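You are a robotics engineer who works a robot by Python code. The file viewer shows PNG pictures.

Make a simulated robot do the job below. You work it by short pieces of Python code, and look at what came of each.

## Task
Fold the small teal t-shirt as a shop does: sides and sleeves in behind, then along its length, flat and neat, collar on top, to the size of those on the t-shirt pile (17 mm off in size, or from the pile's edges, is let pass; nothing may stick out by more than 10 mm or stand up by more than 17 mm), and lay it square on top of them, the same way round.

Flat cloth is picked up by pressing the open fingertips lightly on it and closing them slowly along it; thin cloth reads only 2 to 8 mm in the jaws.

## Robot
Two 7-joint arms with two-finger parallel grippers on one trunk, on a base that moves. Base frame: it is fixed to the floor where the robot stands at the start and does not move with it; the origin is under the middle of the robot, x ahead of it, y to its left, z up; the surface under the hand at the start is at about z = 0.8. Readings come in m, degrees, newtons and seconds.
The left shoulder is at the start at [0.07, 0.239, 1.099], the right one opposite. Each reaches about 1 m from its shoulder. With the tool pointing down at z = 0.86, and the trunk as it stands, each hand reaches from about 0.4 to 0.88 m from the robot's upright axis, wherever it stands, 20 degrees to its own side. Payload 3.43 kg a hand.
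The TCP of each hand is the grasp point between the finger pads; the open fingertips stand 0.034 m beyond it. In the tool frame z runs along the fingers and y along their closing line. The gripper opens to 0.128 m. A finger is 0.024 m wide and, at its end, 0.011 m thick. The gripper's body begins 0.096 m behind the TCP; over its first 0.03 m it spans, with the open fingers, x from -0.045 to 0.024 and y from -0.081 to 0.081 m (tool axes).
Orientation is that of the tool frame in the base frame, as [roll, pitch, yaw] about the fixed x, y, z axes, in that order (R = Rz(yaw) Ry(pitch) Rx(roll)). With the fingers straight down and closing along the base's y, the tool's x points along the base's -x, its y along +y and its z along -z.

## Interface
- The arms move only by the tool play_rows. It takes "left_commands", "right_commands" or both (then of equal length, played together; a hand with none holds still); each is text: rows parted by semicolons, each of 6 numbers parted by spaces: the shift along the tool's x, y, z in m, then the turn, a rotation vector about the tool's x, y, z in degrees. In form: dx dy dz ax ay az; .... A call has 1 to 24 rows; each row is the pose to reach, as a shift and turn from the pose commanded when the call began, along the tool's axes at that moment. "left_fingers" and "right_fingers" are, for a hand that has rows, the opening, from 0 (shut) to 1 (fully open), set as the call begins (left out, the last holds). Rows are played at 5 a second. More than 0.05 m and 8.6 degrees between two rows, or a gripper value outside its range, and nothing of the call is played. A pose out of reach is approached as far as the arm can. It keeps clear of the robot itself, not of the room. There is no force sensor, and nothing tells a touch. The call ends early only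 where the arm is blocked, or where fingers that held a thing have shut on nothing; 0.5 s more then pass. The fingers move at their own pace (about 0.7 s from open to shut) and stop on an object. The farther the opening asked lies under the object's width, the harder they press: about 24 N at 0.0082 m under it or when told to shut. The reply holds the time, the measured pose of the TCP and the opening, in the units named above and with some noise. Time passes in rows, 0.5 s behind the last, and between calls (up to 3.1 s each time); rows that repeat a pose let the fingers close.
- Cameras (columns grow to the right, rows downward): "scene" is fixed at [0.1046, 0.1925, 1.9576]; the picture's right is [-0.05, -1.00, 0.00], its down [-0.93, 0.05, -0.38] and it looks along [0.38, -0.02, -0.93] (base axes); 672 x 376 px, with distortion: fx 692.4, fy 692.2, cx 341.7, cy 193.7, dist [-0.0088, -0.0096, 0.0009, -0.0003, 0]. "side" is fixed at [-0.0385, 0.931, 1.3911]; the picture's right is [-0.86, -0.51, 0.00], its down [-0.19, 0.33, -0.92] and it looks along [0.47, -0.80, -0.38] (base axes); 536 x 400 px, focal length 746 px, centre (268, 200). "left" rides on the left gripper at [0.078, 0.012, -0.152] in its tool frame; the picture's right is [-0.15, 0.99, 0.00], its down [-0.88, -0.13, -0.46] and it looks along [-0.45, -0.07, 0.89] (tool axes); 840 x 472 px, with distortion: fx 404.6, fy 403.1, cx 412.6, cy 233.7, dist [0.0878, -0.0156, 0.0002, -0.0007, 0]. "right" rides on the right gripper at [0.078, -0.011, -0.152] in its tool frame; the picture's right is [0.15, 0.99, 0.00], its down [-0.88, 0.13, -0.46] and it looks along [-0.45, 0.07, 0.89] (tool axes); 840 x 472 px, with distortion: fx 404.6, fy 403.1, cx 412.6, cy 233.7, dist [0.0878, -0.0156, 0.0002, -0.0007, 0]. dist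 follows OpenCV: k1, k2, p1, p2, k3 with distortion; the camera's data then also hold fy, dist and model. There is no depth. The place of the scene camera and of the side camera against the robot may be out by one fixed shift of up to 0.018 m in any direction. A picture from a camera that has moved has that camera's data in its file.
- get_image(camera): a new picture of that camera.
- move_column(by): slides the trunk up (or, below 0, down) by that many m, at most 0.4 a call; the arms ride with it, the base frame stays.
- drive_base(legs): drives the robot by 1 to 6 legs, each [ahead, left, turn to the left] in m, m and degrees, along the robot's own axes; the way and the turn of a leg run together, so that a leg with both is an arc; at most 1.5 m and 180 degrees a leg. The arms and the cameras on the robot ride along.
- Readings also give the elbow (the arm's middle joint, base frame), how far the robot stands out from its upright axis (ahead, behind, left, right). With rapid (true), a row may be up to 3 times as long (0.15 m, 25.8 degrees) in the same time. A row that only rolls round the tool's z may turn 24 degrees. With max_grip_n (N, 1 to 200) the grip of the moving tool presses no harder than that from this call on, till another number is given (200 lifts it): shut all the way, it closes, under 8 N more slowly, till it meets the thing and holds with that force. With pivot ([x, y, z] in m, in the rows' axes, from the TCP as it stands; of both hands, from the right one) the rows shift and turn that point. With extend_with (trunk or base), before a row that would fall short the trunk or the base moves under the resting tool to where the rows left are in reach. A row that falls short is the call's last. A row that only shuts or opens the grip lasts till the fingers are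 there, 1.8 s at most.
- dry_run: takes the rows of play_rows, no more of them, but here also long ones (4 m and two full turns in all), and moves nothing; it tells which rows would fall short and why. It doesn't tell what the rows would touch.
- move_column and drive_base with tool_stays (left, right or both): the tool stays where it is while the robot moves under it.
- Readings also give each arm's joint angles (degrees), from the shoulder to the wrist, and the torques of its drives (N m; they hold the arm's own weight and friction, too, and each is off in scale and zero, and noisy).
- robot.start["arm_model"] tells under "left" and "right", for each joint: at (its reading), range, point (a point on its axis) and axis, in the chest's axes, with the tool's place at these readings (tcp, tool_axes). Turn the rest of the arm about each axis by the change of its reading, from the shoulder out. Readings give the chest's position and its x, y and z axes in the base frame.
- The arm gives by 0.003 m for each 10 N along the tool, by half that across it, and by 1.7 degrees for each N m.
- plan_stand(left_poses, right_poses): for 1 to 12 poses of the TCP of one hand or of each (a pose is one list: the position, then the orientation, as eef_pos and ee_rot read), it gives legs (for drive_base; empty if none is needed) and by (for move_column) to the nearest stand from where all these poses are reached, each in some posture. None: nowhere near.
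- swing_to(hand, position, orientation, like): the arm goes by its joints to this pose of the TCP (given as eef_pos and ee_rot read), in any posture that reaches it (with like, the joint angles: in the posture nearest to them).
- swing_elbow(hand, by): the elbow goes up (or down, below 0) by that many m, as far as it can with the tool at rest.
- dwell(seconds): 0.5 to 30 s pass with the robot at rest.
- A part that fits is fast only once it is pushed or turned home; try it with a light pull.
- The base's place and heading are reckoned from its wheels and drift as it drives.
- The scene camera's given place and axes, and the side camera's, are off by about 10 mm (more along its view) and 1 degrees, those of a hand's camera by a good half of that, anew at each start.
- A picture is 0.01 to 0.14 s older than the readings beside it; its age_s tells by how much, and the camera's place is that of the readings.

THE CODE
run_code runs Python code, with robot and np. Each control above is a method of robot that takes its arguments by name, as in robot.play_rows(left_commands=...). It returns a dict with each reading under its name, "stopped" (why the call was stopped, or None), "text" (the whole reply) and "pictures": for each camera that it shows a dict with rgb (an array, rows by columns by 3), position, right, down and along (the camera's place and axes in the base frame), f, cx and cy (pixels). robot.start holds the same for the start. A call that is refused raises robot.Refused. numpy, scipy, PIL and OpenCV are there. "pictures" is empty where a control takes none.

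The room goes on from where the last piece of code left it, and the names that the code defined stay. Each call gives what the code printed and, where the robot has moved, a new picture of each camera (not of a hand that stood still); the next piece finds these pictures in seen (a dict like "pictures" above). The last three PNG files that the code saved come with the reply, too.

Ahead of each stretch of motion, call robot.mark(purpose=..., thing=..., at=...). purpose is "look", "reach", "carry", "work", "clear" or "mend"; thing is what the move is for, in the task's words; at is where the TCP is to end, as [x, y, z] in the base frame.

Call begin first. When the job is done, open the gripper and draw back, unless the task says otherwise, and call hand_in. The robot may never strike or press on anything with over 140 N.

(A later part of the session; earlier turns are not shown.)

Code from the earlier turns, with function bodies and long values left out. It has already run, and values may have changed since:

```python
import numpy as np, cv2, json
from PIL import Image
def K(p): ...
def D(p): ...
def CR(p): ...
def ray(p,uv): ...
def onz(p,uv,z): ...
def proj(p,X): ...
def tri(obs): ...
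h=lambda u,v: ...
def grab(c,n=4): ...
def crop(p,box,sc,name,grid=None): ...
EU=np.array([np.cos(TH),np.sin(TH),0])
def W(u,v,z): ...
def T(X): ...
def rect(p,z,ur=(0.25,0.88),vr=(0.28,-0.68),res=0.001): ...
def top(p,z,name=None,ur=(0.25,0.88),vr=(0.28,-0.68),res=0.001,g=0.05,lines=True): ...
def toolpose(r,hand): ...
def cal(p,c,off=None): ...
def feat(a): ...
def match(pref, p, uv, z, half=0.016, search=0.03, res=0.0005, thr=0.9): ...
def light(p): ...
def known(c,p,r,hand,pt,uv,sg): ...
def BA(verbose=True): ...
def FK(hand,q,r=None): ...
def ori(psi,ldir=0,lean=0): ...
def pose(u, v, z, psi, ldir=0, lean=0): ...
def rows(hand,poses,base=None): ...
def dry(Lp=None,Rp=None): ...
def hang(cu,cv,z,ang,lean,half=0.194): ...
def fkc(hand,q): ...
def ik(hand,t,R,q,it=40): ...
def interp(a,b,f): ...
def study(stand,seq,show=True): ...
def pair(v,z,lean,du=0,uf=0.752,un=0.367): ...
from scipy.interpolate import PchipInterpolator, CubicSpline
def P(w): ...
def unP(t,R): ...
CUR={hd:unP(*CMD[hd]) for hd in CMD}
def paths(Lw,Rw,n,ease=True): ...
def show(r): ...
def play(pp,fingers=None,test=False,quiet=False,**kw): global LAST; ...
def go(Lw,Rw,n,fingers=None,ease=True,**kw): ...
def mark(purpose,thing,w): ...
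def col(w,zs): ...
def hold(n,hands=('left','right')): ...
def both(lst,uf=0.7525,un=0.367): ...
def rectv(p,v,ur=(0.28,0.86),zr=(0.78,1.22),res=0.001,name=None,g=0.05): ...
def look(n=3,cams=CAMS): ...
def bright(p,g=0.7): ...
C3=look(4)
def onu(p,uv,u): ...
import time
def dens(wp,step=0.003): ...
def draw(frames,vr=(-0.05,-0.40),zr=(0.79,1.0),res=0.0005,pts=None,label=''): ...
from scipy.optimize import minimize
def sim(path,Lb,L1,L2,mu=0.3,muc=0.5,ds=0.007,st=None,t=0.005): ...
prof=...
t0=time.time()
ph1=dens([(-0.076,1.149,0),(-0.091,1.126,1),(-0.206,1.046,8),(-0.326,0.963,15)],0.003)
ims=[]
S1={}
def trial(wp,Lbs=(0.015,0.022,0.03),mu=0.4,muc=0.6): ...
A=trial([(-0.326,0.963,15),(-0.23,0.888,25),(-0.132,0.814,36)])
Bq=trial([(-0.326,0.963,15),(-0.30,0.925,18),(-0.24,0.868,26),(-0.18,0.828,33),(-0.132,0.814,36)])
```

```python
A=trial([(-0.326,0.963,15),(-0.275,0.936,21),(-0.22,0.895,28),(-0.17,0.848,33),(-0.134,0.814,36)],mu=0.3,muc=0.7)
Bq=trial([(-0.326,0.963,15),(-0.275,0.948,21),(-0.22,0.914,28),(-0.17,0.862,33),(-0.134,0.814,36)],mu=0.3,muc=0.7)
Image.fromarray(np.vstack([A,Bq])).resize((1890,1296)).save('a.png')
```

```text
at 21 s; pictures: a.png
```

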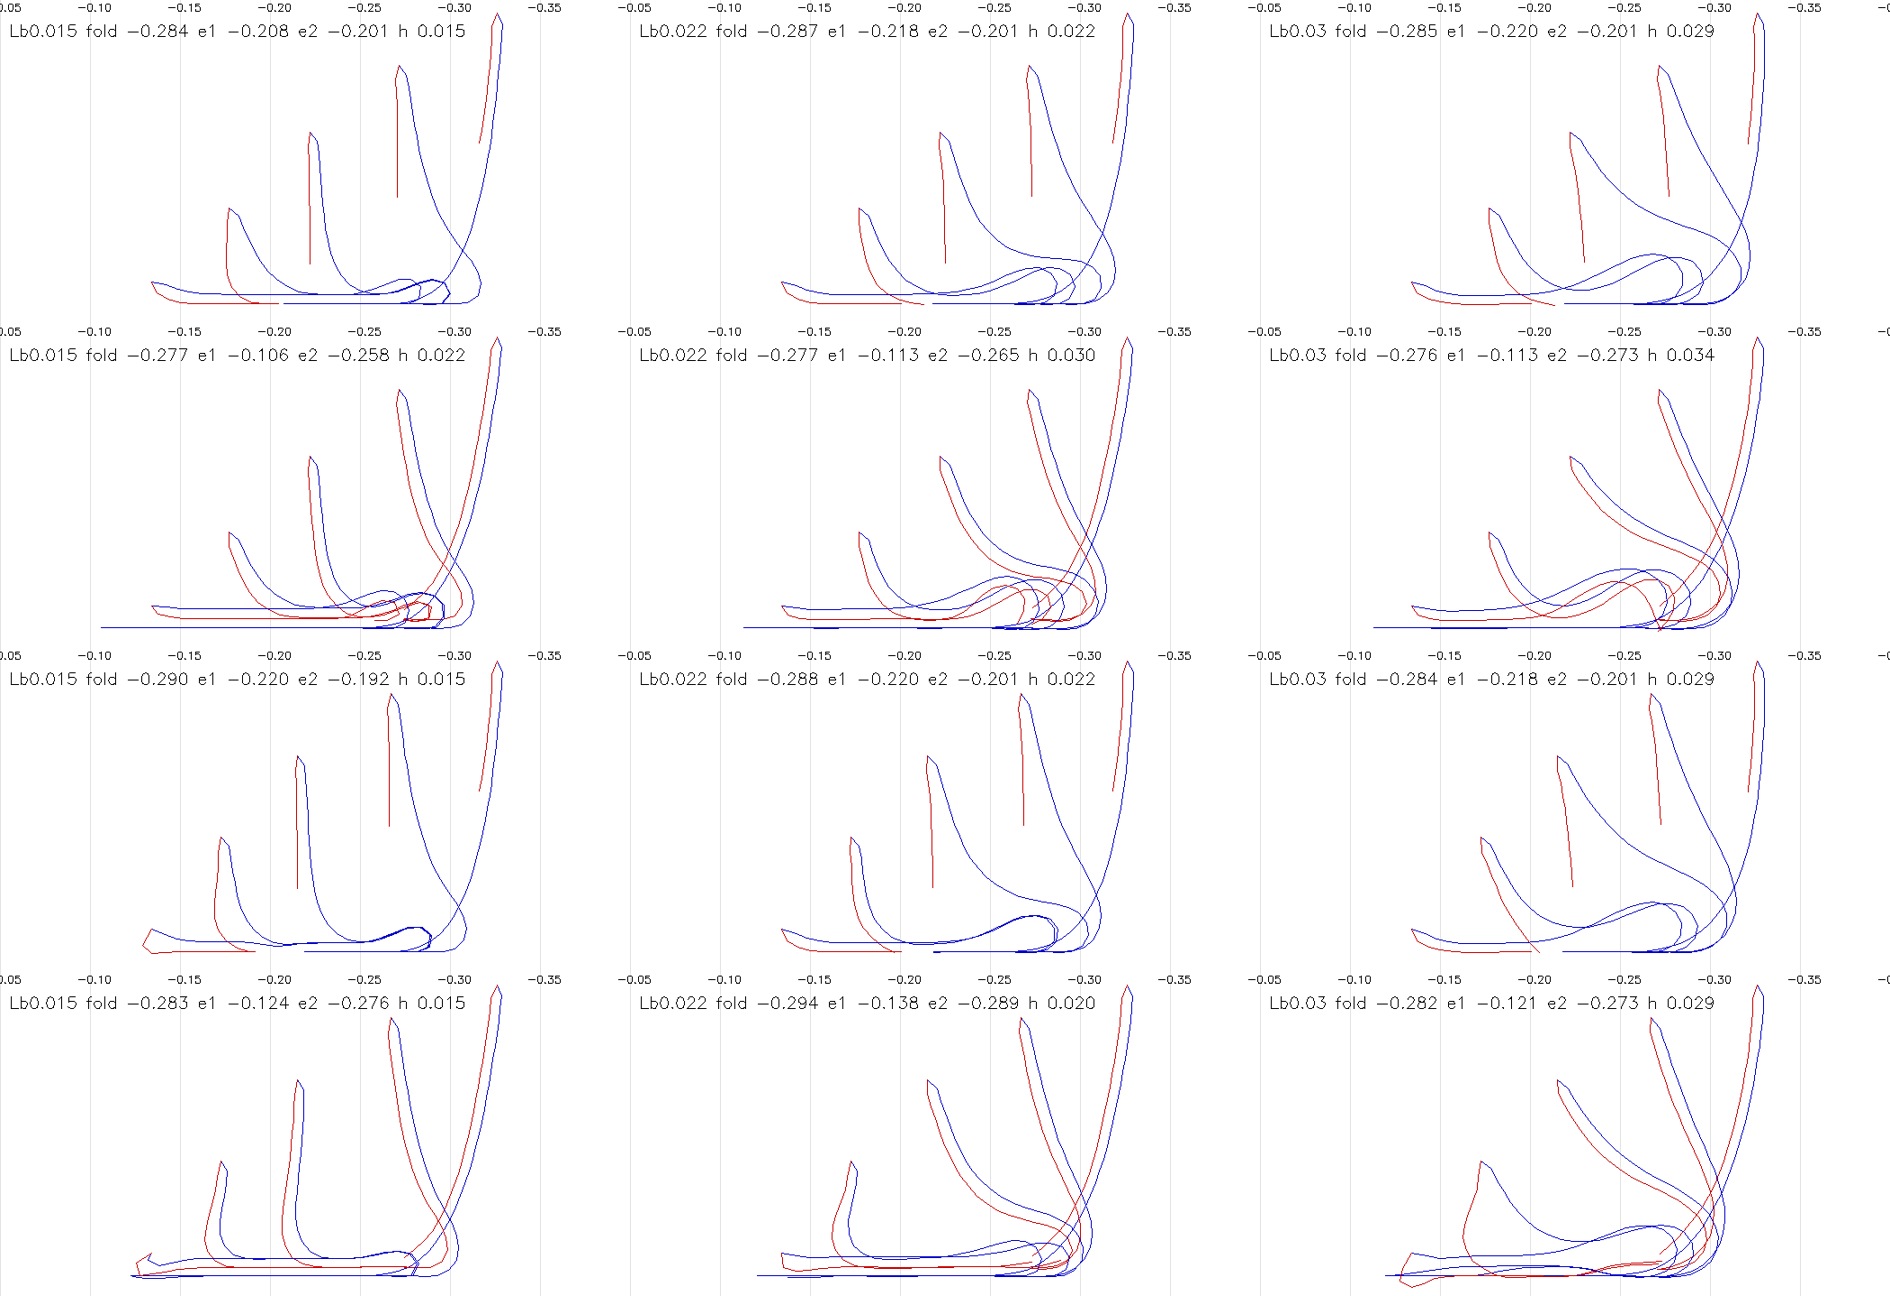

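```python
Lw,Rw=both([(-0.015,-0.274,0.941,21),(-0.015,-0.214,0.897,28)])
mark('work','small teal t-shirt',[0.7375,-0.135,0.815,180,0,35])
pp=paths(Lw,Rw,12); d=play(pp,test=True)
if 'every row' in d['text']: r=play(pp)
C4=look(3)
crop(bright(C4['right']),(280,60,600,260),4,'a.png',20)
crop(bright(C4['side']),(40,170,380,330),4,'b.png',20)
```

```text
dry: every row is in reach
t 24.6 stopped None
left meas [  0.736   -0.2144   0.8987 180.1247   0.0435  27.8001] err mm [-1.5 -0.4  1.7] gap 0.0048 
    q [98.9, 31.8, -99.2, 78.8, 108.5, -61.0, 67.4] tq [29.28, -1.62, 10.57, -1.45, 0.18, 0.58, -0.35]
right meas [  0.3514  -0.2132   0.8978 179.975   -0.0919  28.1   ] err mm [-0.6  0.8  0.8] gap 0.0038 
    q [111.8, 3.1, -102.2, 125.9, -76.2, 97.0, -86.1] tq [21.98, 2.13, 6.93, -0.49, -0.01, 0.53, -0.1]
chest [0.005, 0.0012, 1.0995]
at 28 s; pictures: scene, right, left, side, a.png, b.png
```

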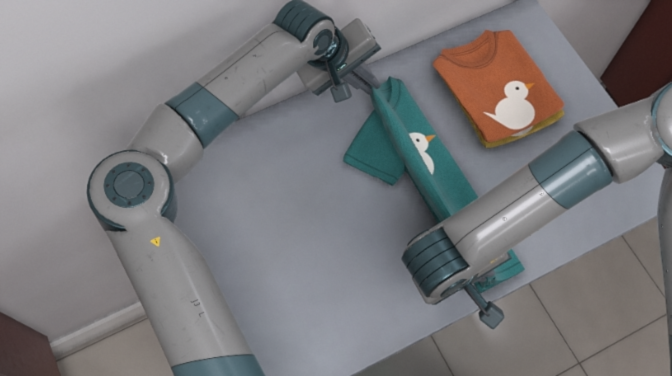

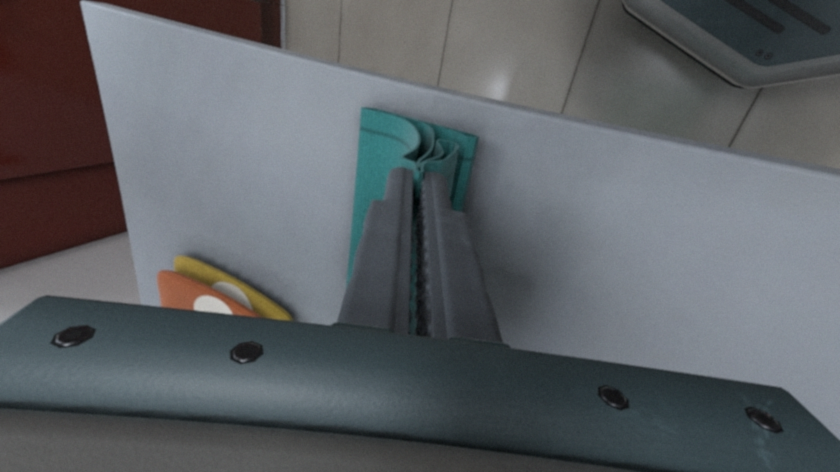

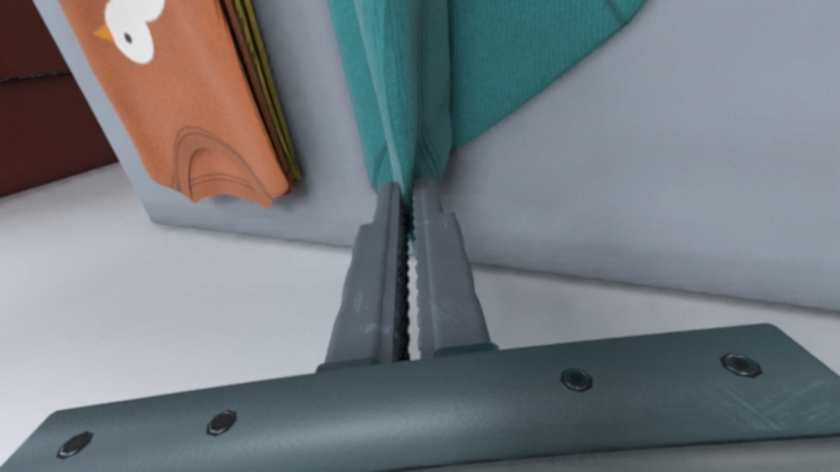

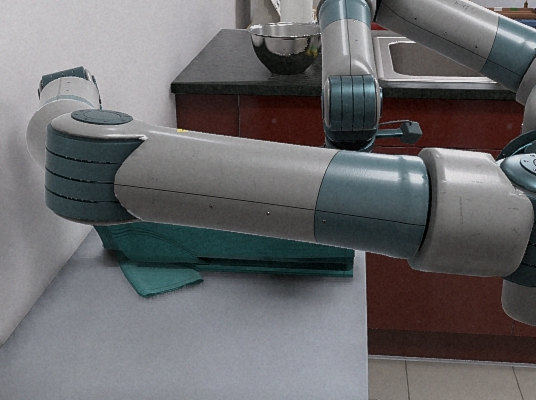

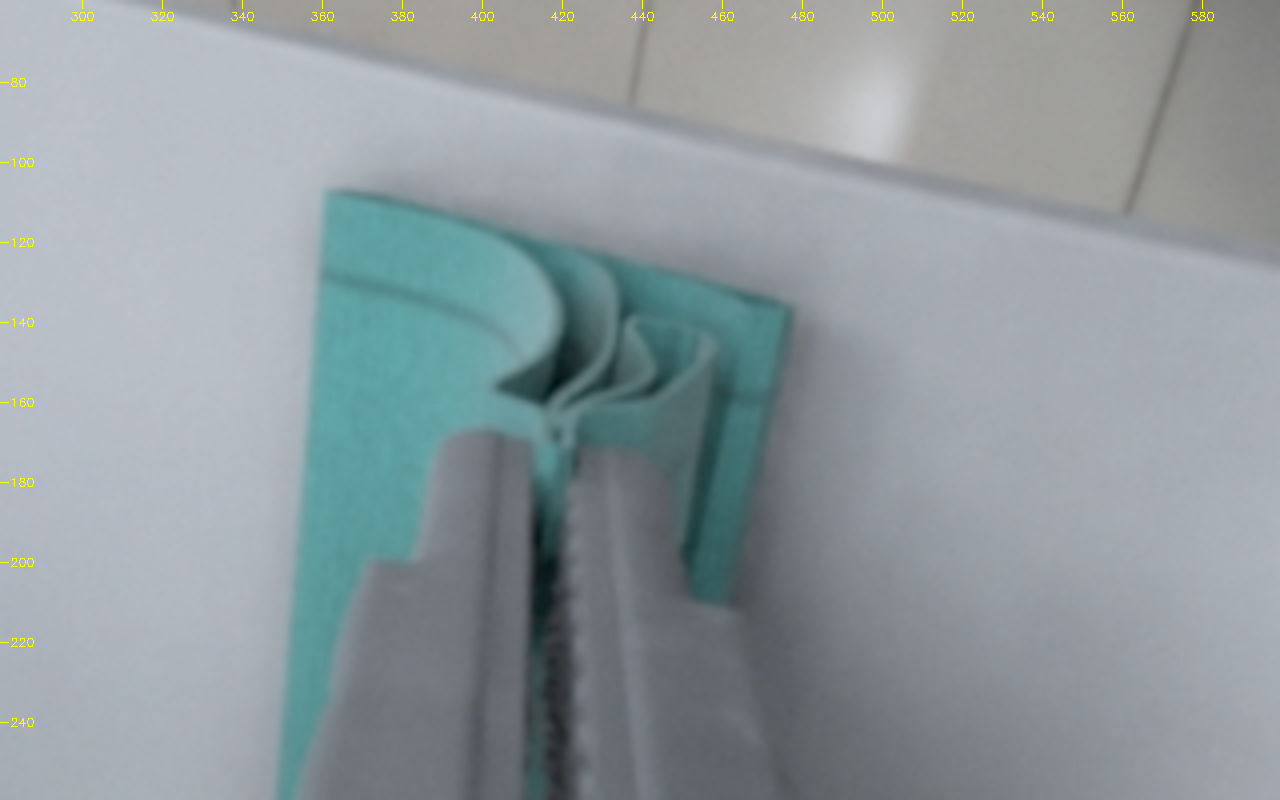

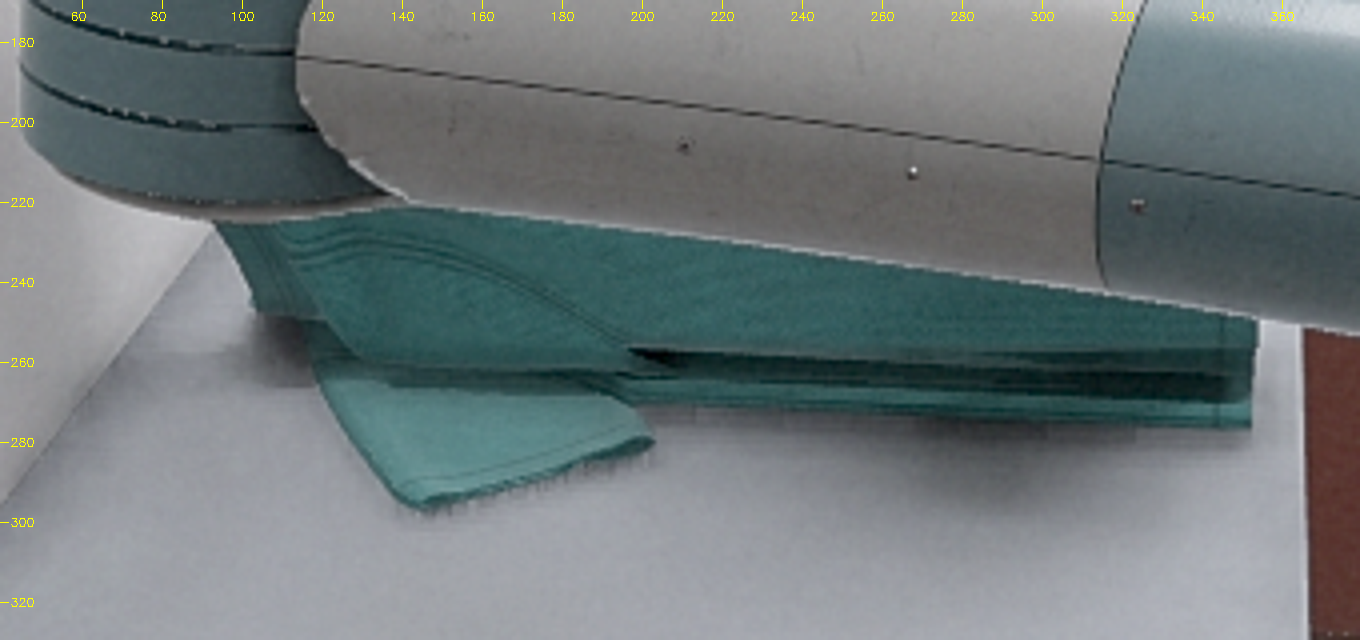

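```python
ims=[top(bright(C4[c]),0.808,ur=(0.28,0.86),vr=(-0.05,-0.40),res=0.0007) for c in ['scene','left','right']]
Image.fromarray(np.hstack(ims)).save('a.png')
print('fold corner',tri([(C4['right'],(361,107)),(C4['scene'],(524,270))]), T(tri([(C4['right'],(361,107)),(C4['scene'],(524,270))])[0]))
print('edge corner',T(tri([(C4['right'],(477.5,136.5)),(C4['side'],(352,276.5))])[0]))
crop(bright(C4['scene']),(440,220,550,310),10,'b.png',10)
```

```text
fold corner (array([ 0.4311, -0.1419,  0.8144]), [0.0002, 0.0002]) [ 0.3361 -0.305   0.8144]
edge corner [ 0.3379 -0.2186  0.8044]
at 28 s; pictures: a.png, b.png
```

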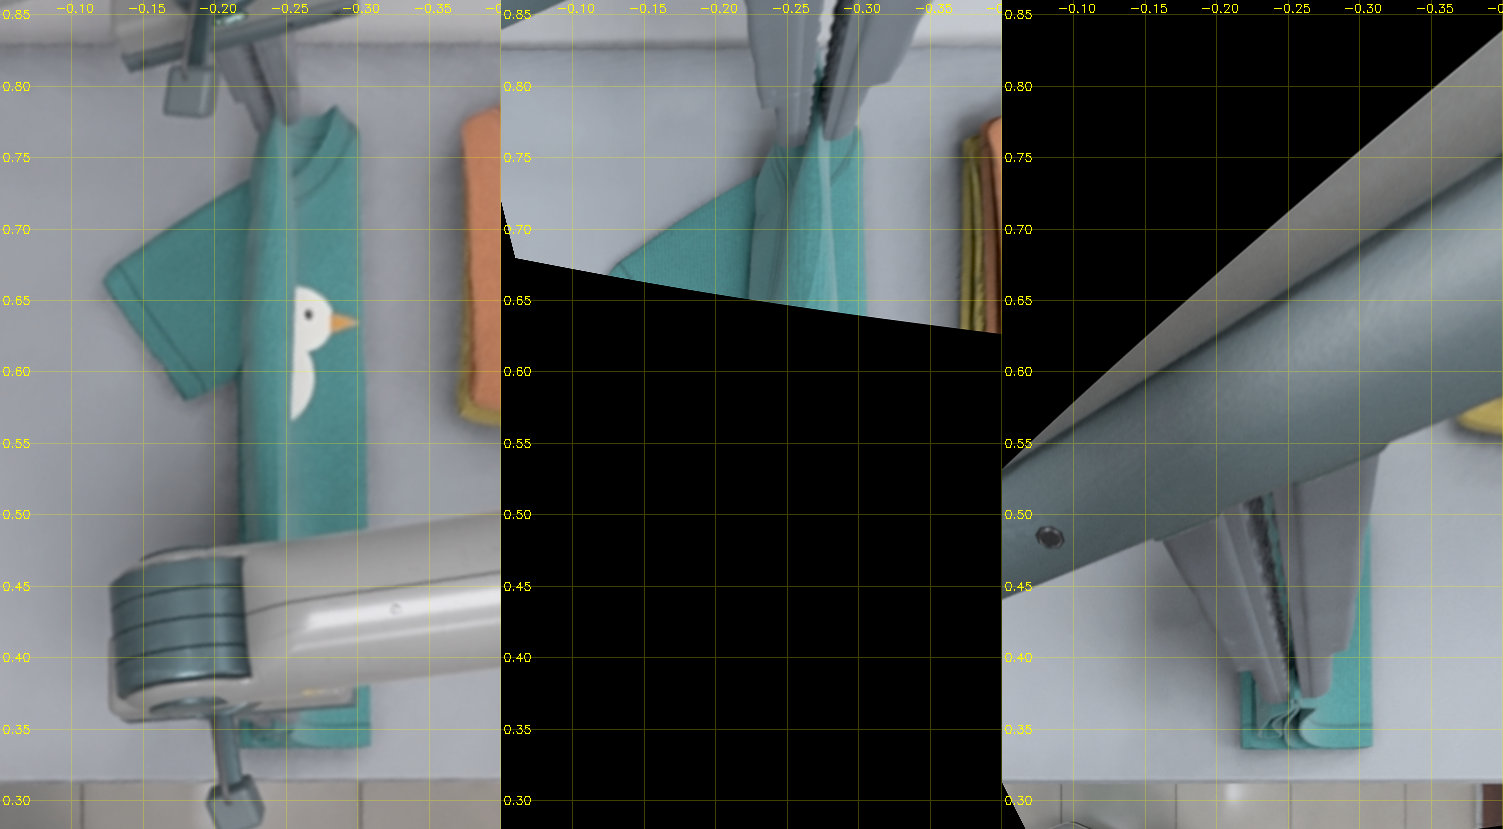

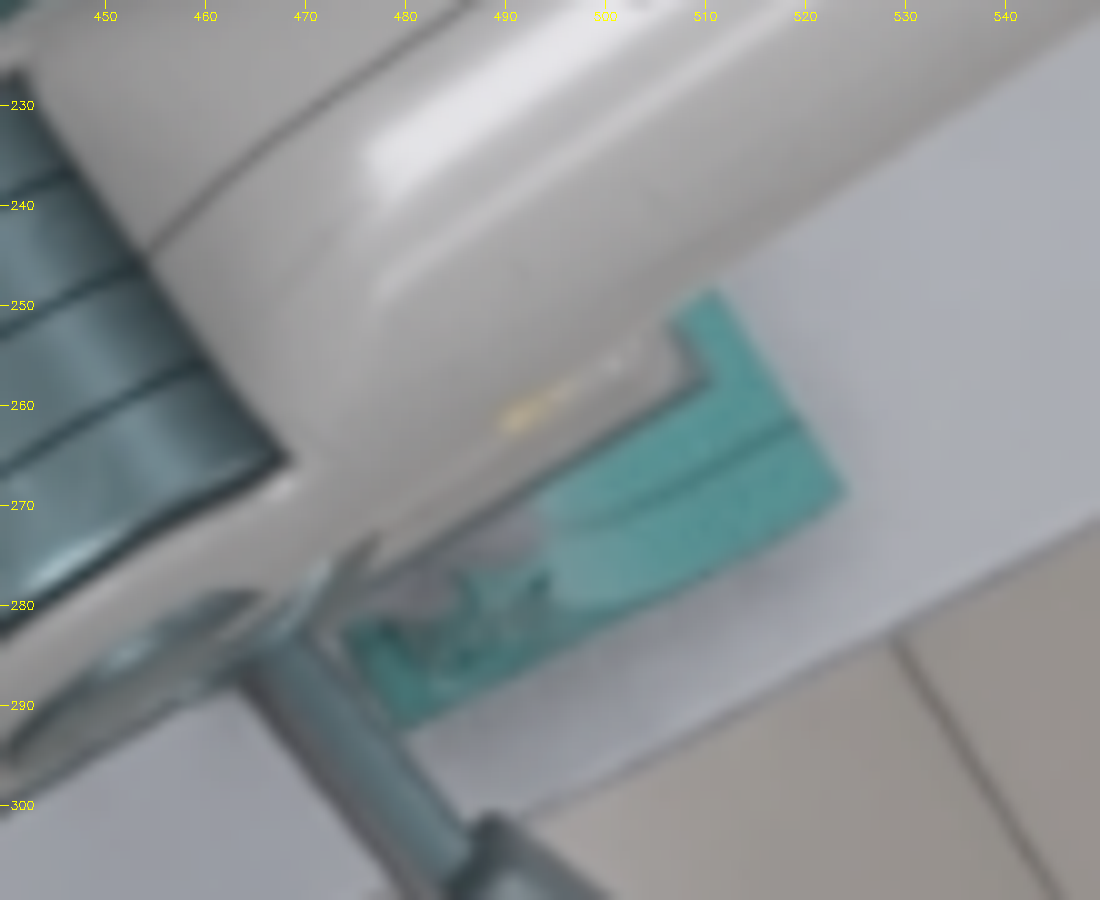

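```python
def trial2(wp,Lbs=(0.011,0.015),mu=0.3,muc=0.8):
    row=[]
    for L1,L2 in ((0.235,0.072),(0.325,0.162)):
        for Lb in Lbs:
            key=(L1,Lb)
            if key not in ST:
                o,st=sim(ph1,Lb,L1,L2,mu=0.3,ds=0.005); o,st=sim(dens([(-0.326,0.963,15),(-0.274,0.942,21),(-0.214,0.898,28)],0.002),Lb,L1,L2,st=st,mu=mu,muc=muc,ds=0.005); ST[key]=st
                print(key,'fold now',o[-1][0][:o[-1][1],0].min())
            o,st=sim(dens([(-0.214,0.898,28)]+wp,0.001),Lb,L1,L2,st=ST[key],mu=mu,muc=muc,ds=0.005)
            X,n1,c=o[-1]; fr=o[::len(o)//3][:3]+o[-1:]
            row.append(draw(fr,vr=(-0.09,-0.33),zr=(0.79,0.94),label=f'{Lb} f {X[:n1,0].min():.3f} e1 {X[n1-1,0]:.3f} e2 {X[-1,0]:.3f}'))
    return np.hstack(row)
ST={}
ims=[trial2(w) for w in ([(-0.134,0.814,35)],[(-0.195,0.898,30),(-0.17,0.86,33),(-0.134,0.814,35)],[(-0.182,0.898,30),(-0.165,0.855,33),(-0.134,0.814,35)],[(-0.192,0.915,30),(-0.185,0.865,33),(-0.134,0.814,35)])]
Image.fromarray(np.vstack(ims)).save('a.png')
```

```text
(0.235, 0.011) fold now -0.29563558667685397
(0.235, 0.015) fold now -0.2936212231560064
(0.325, 0.011) fold now -0.2942424129615861
(0.325, 0.015) fold now -0.2901102303696264
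at 28 s; pictures: a.png
```

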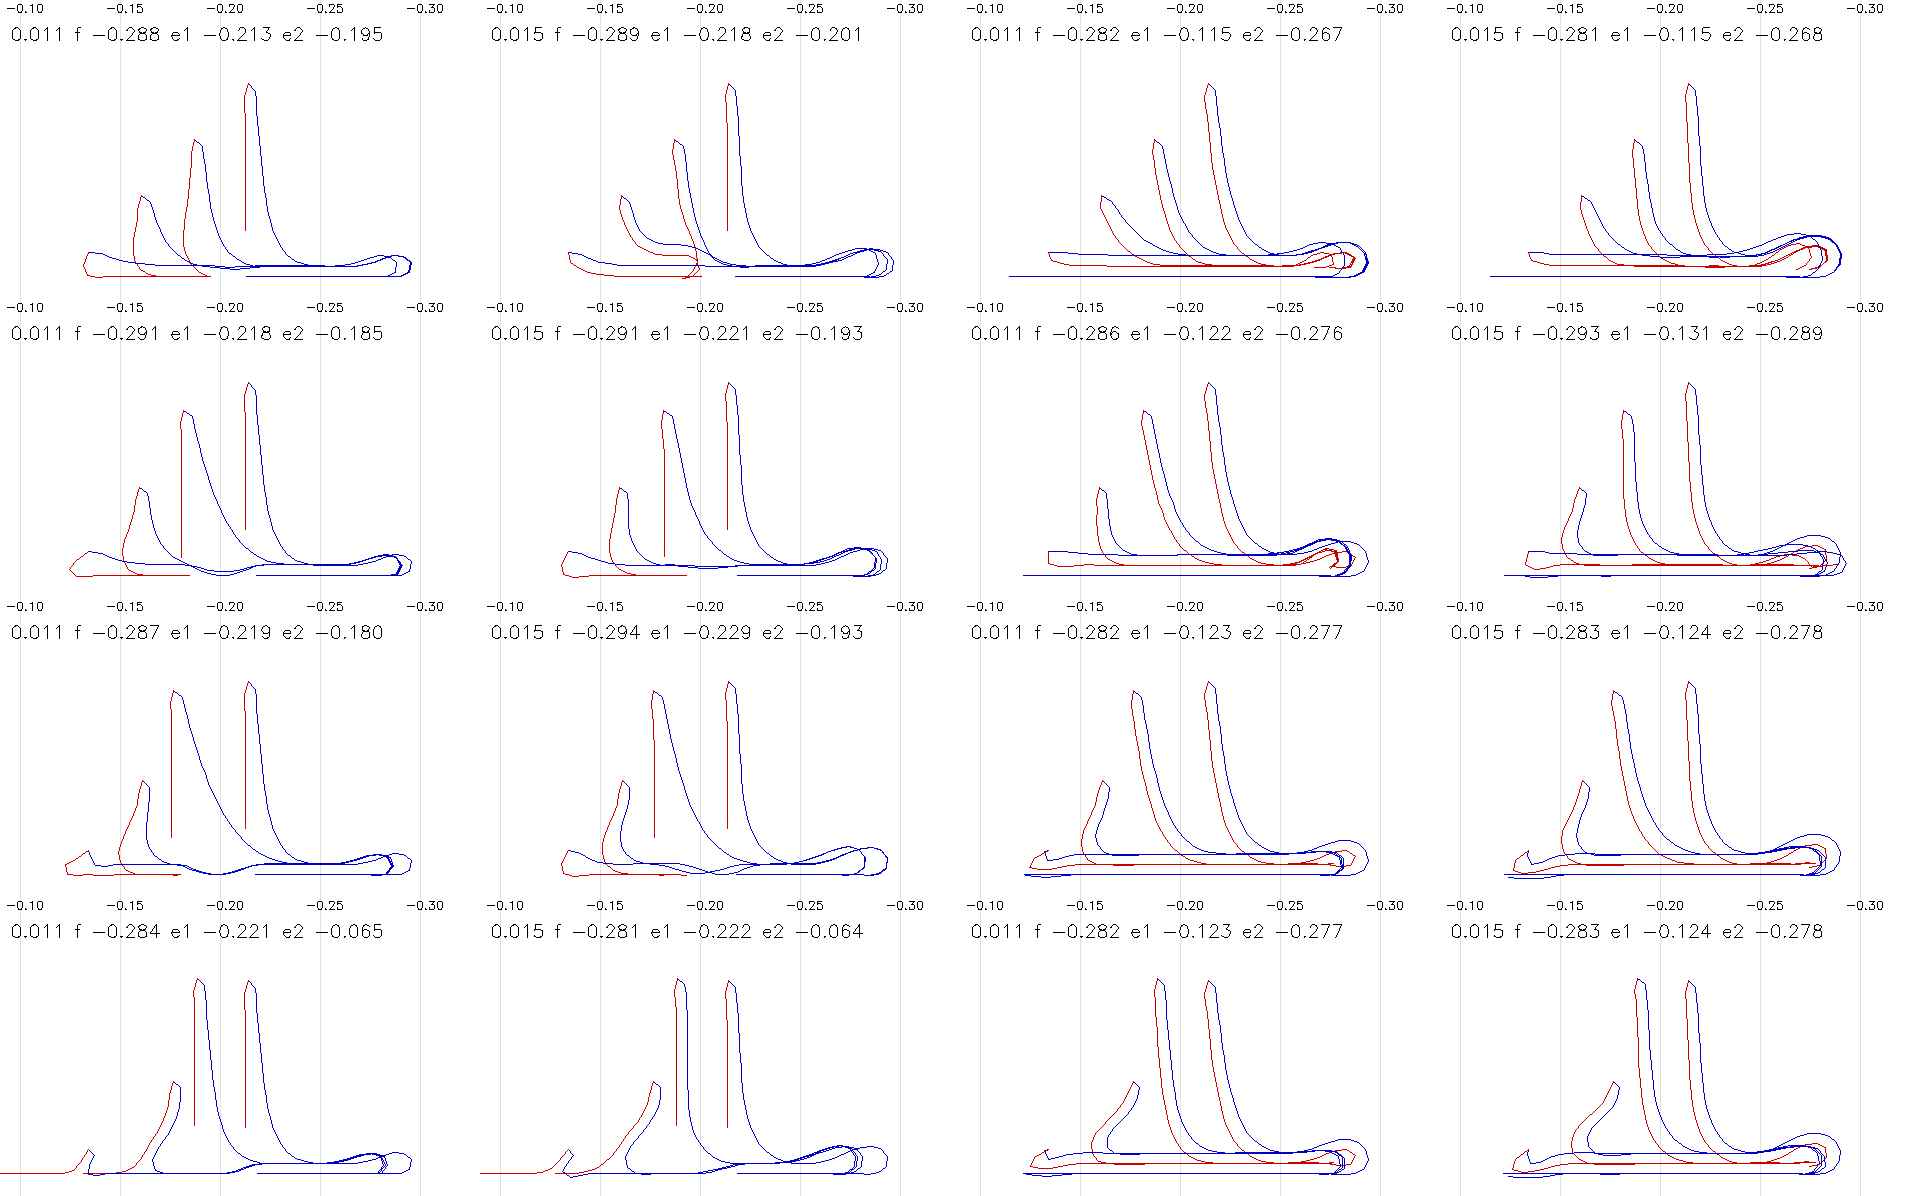

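```python
Lw,Rw=both([(-0.015,-0.200,0.893,30),(-0.015,-0.171,0.855,33),(-0.015,-0.135,0.814,35)])
Lw=np.array(Lw);Lw[:,2]-=0.001
pp=paths(Lw,Rw,13); d=play(pp,test=True)
if 'every row' in d['text']: r=play(pp)
C5=look(3)
ims=[top(bright(C5[c]),0.81,ur=(0.28,0.86),vr=(-0.03,-0.38),res=0.0007) for c in ['scene','left','right']]
Image.fromarray(np.hstack(ims)).save('a.png')
crop(bright(C5['right']),(220,60,540,260),4,'b.png',20)
```

```text
dry: every row is in reach
t 32.4 stopped None
left meas [  0.7357  -0.1357   0.8147 180.0367  -0.2356  35.0997] err mm [-1.8 -0.7  1.7] gap 0.0048 
    q [89.7, 45.1, -98.8, 88.6, 106.4, -49.0, 60.3] tq [25.87, -0.44, 10.79, 0.15, 0.2, 0.78, -0.34]
right meas [  0.3512  -0.136    0.8146 180.0313   0.0874  34.8   ] err mm [-0.8 -1.   0.6] gap 0.0038 
    q [104.6, -14.7, -109.8, 116.0, -79.3, 96.8, -77.9] tq [19.91, 1.77, 6.05, -0.11, 0.01, 0.51, -0.05]
chest [0.0046, 0.0023, 1.0981]
at 33 s; pictures: scene, right, left, side, a.png, b.png
```

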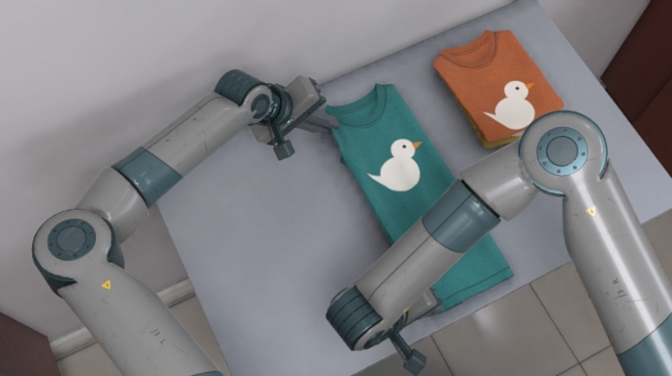

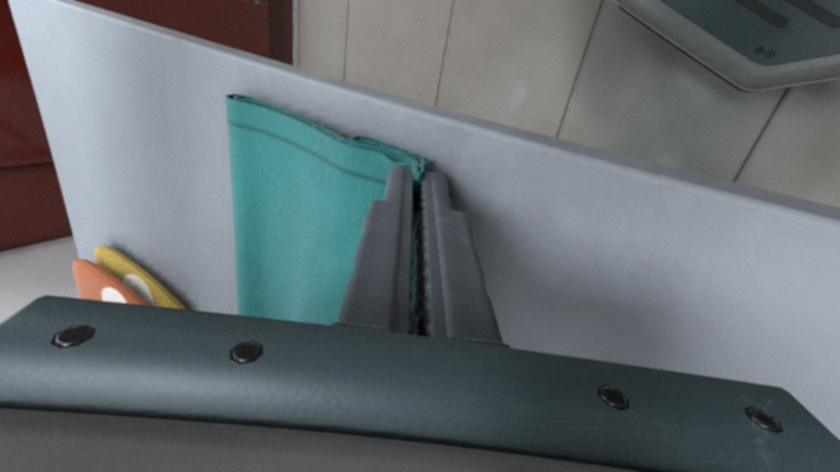

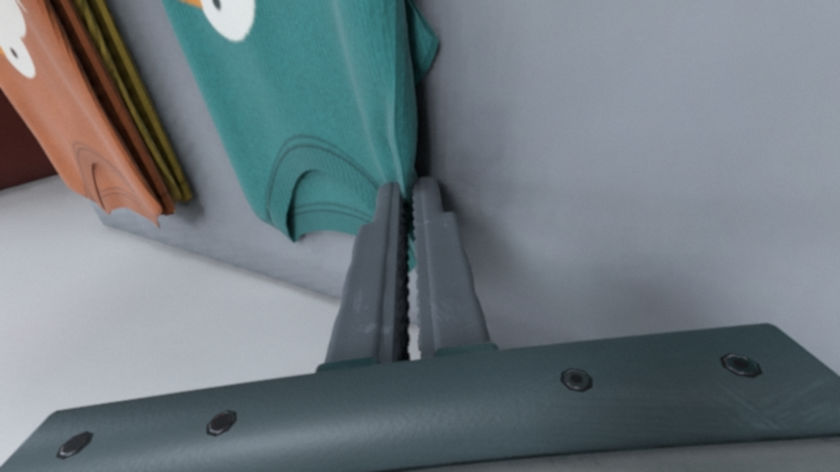

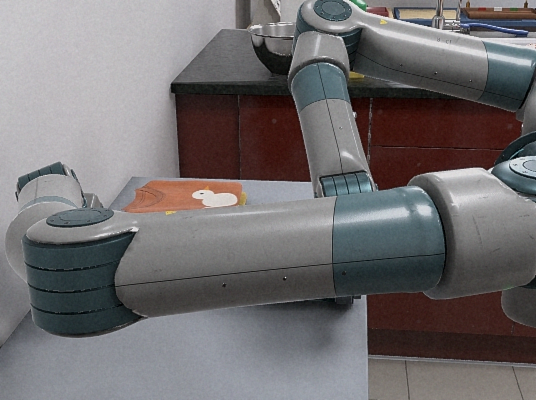

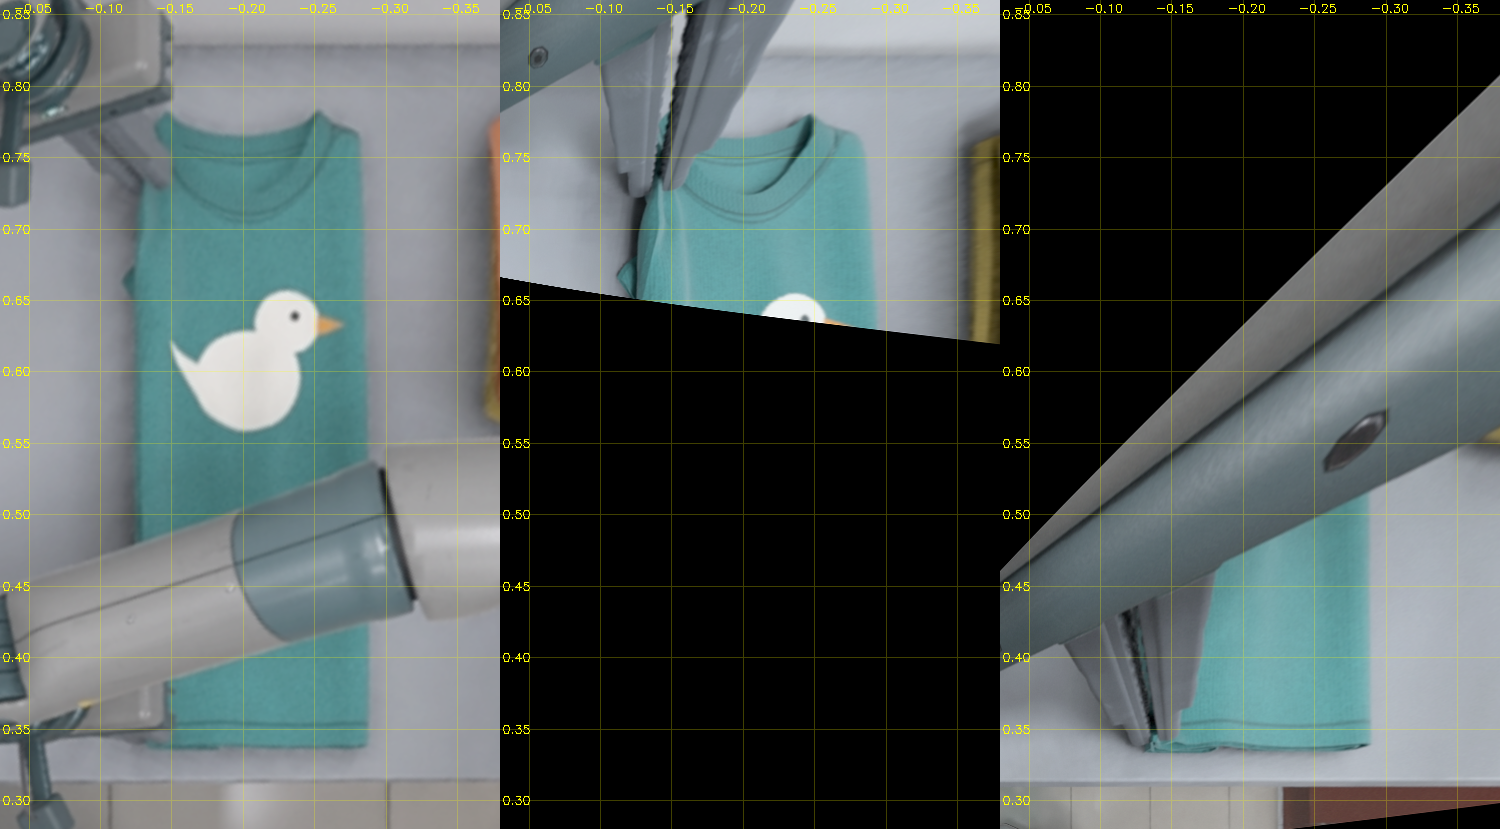

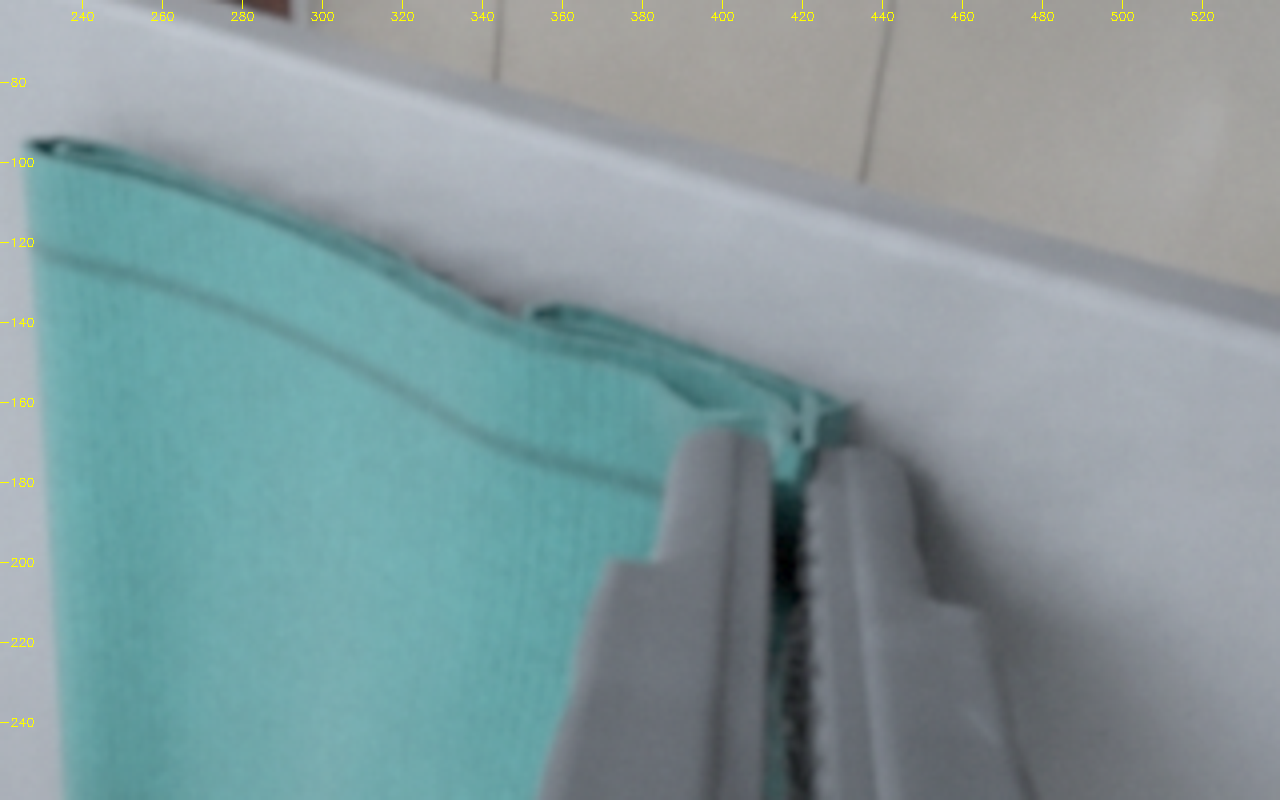

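```python
Lw=[[0.7375,-0.128,0.818,180,0,37],[0.7375,-0.121,0.8135,180,0,39]];Rw=[[0.352,-0.130,0.818,180,0,37],[0.352,-0.124,0.8145,180,0,39]]
pp=paths(Lw,Rw,6); d=play(pp,test=True)
if 'every row' in d['text']: r=play(pp)
C6=look(3)
ims=[top(bright(C6[c]),0.81,ur=(0.28,0.86),vr=(-0.03,-0.38),res=0.0007) for c in ['scene','left','right']]
Image.fromarray(np.hstack(ims)).save('a.png')
```

```text
dry: every row is in reach
t 34.3 stopped None
left meas [  0.7362  -0.1218   0.8158 179.9292  -0.1681  39.0001] err mm [-1.3 -0.8  2.3] gap 0.0048 
    q [87.8, 48.3, -97.6, 89.9, 109.0, -46.0, 55.9] tq [25.07, -0.13, 11.05, 0.61, 0.14, 0.71, -0.23]
right meas [  0.351   -0.1248   0.8149 179.9      0.0684  39.1999] err mm [-1.  -0.8  0.4] gap 0.0038 
    q [104.4, -19.2, -111.2, 112.5, -77.6, 99.3, -77.2] tq [19.43, 1.9, 6.42, 0.44, 0.05, 0.63, -0.19]
chest [0.0045, 0.0023, 1.1005]
at 37 s; pictures: scene, right, left, side, a.png
```

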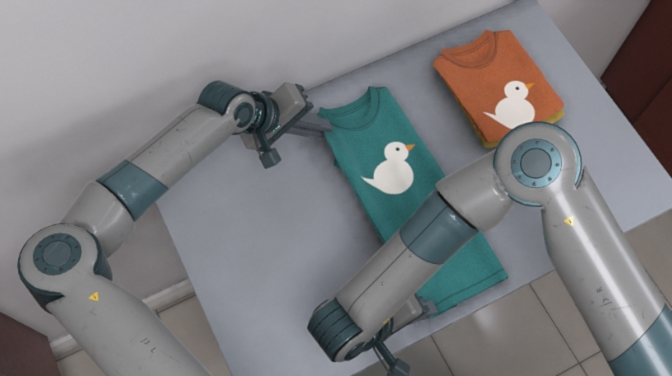

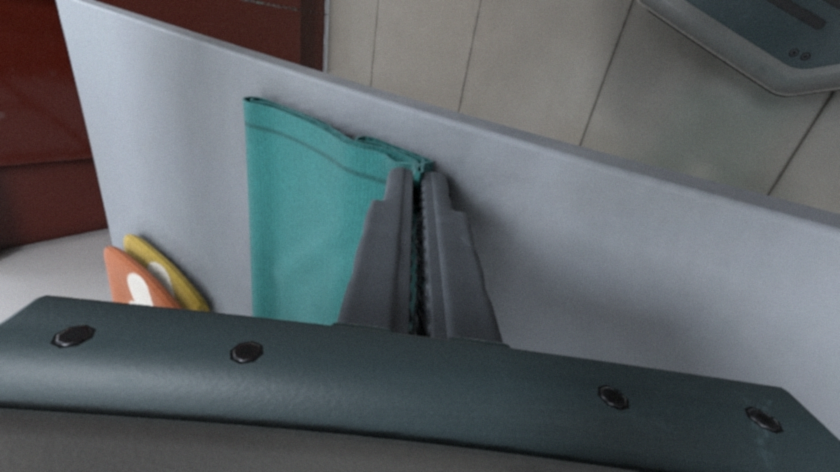

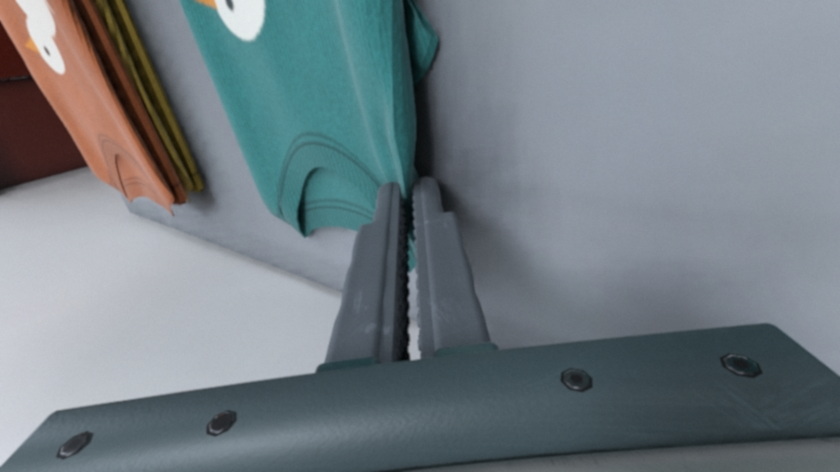

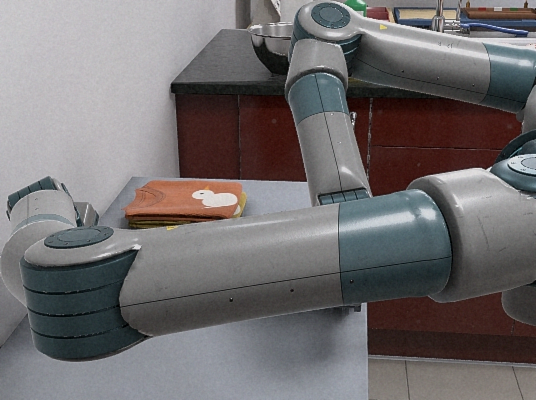

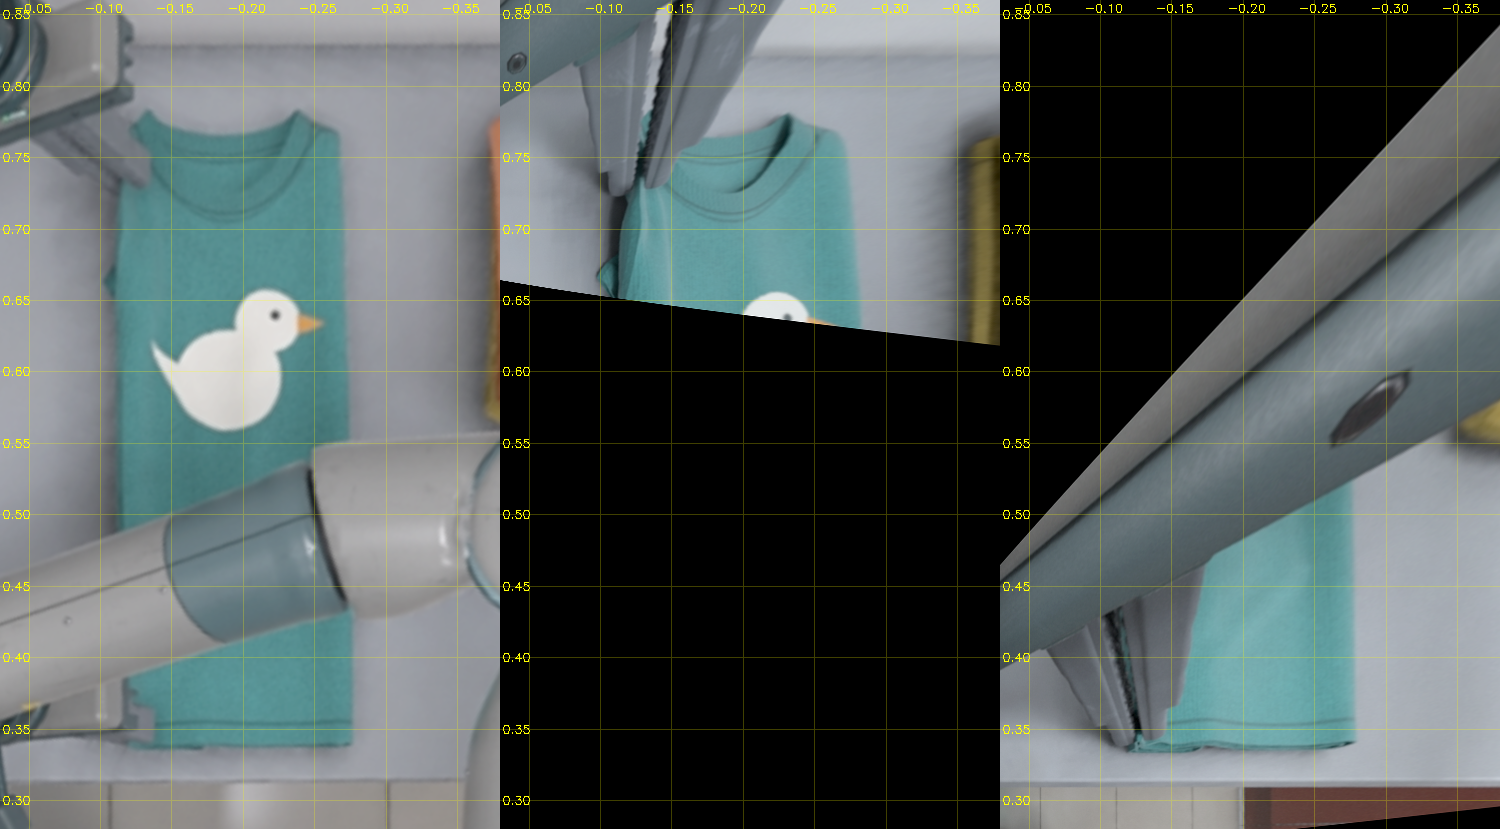

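```python
Lw=[[0.7375,-0.099,0.837,180,0,37],[0.733,-0.090,0.858,178,0,32]];Rw=[[0.352,-0.104,0.838,180,0,34],[0.355,-0.101,0.859,178,0,29]]
pp=paths(Lw,Rw,7)
pp={hd:np.vstack([CUR[hd]+[0,0,0.0005,0,0,0],w]) for hd,w in pp.items()}
d=play(pp,test=True)
if 'every row' in d['text']:
    mark('clear','small teal t-shirt',Lw[-1]); r=play(pp,fingers=0.024)
C7=look(3)
ims=[top(bright(C7[c]),0.81,ur=(0.28,0.86),vr=(-0.03,-0.38),res=0.0007) for c in ['scene','left','right']]
Image.fromarray(np.hstack(ims)).save('a.png')
```

```text
dry: every row is in reach
t 39.8 stopped None
left meas [  0.7312  -0.0902   0.8593 177.757   -0.015   31.9202] err mm [-1.8 -0.2  1.3] gap 0.024 
    q [94.4, 49.6, -98.1, 92.2, 107.2, -56.2, 59.0] tq [25.17, -1.98, 11.18, -0.11, 0.34, 0.54, -0.34]
right meas [  0.3537  -0.1008   0.8594 177.9414  -0.0017  29.0157] err mm [-1.3  0.2  0.4] gap 0.0238 
    q [107.3, -13.7, -102.1, 115.1, -75.6, 97.1, -77.3] tq [20.61, 3.51, 7.36, -0.48, -0.09, 0.37, -0.02]
chest [0.0045, 0.0024, 1.1005]
at 40 s; pictures: scene, right, left, side, a.png
```

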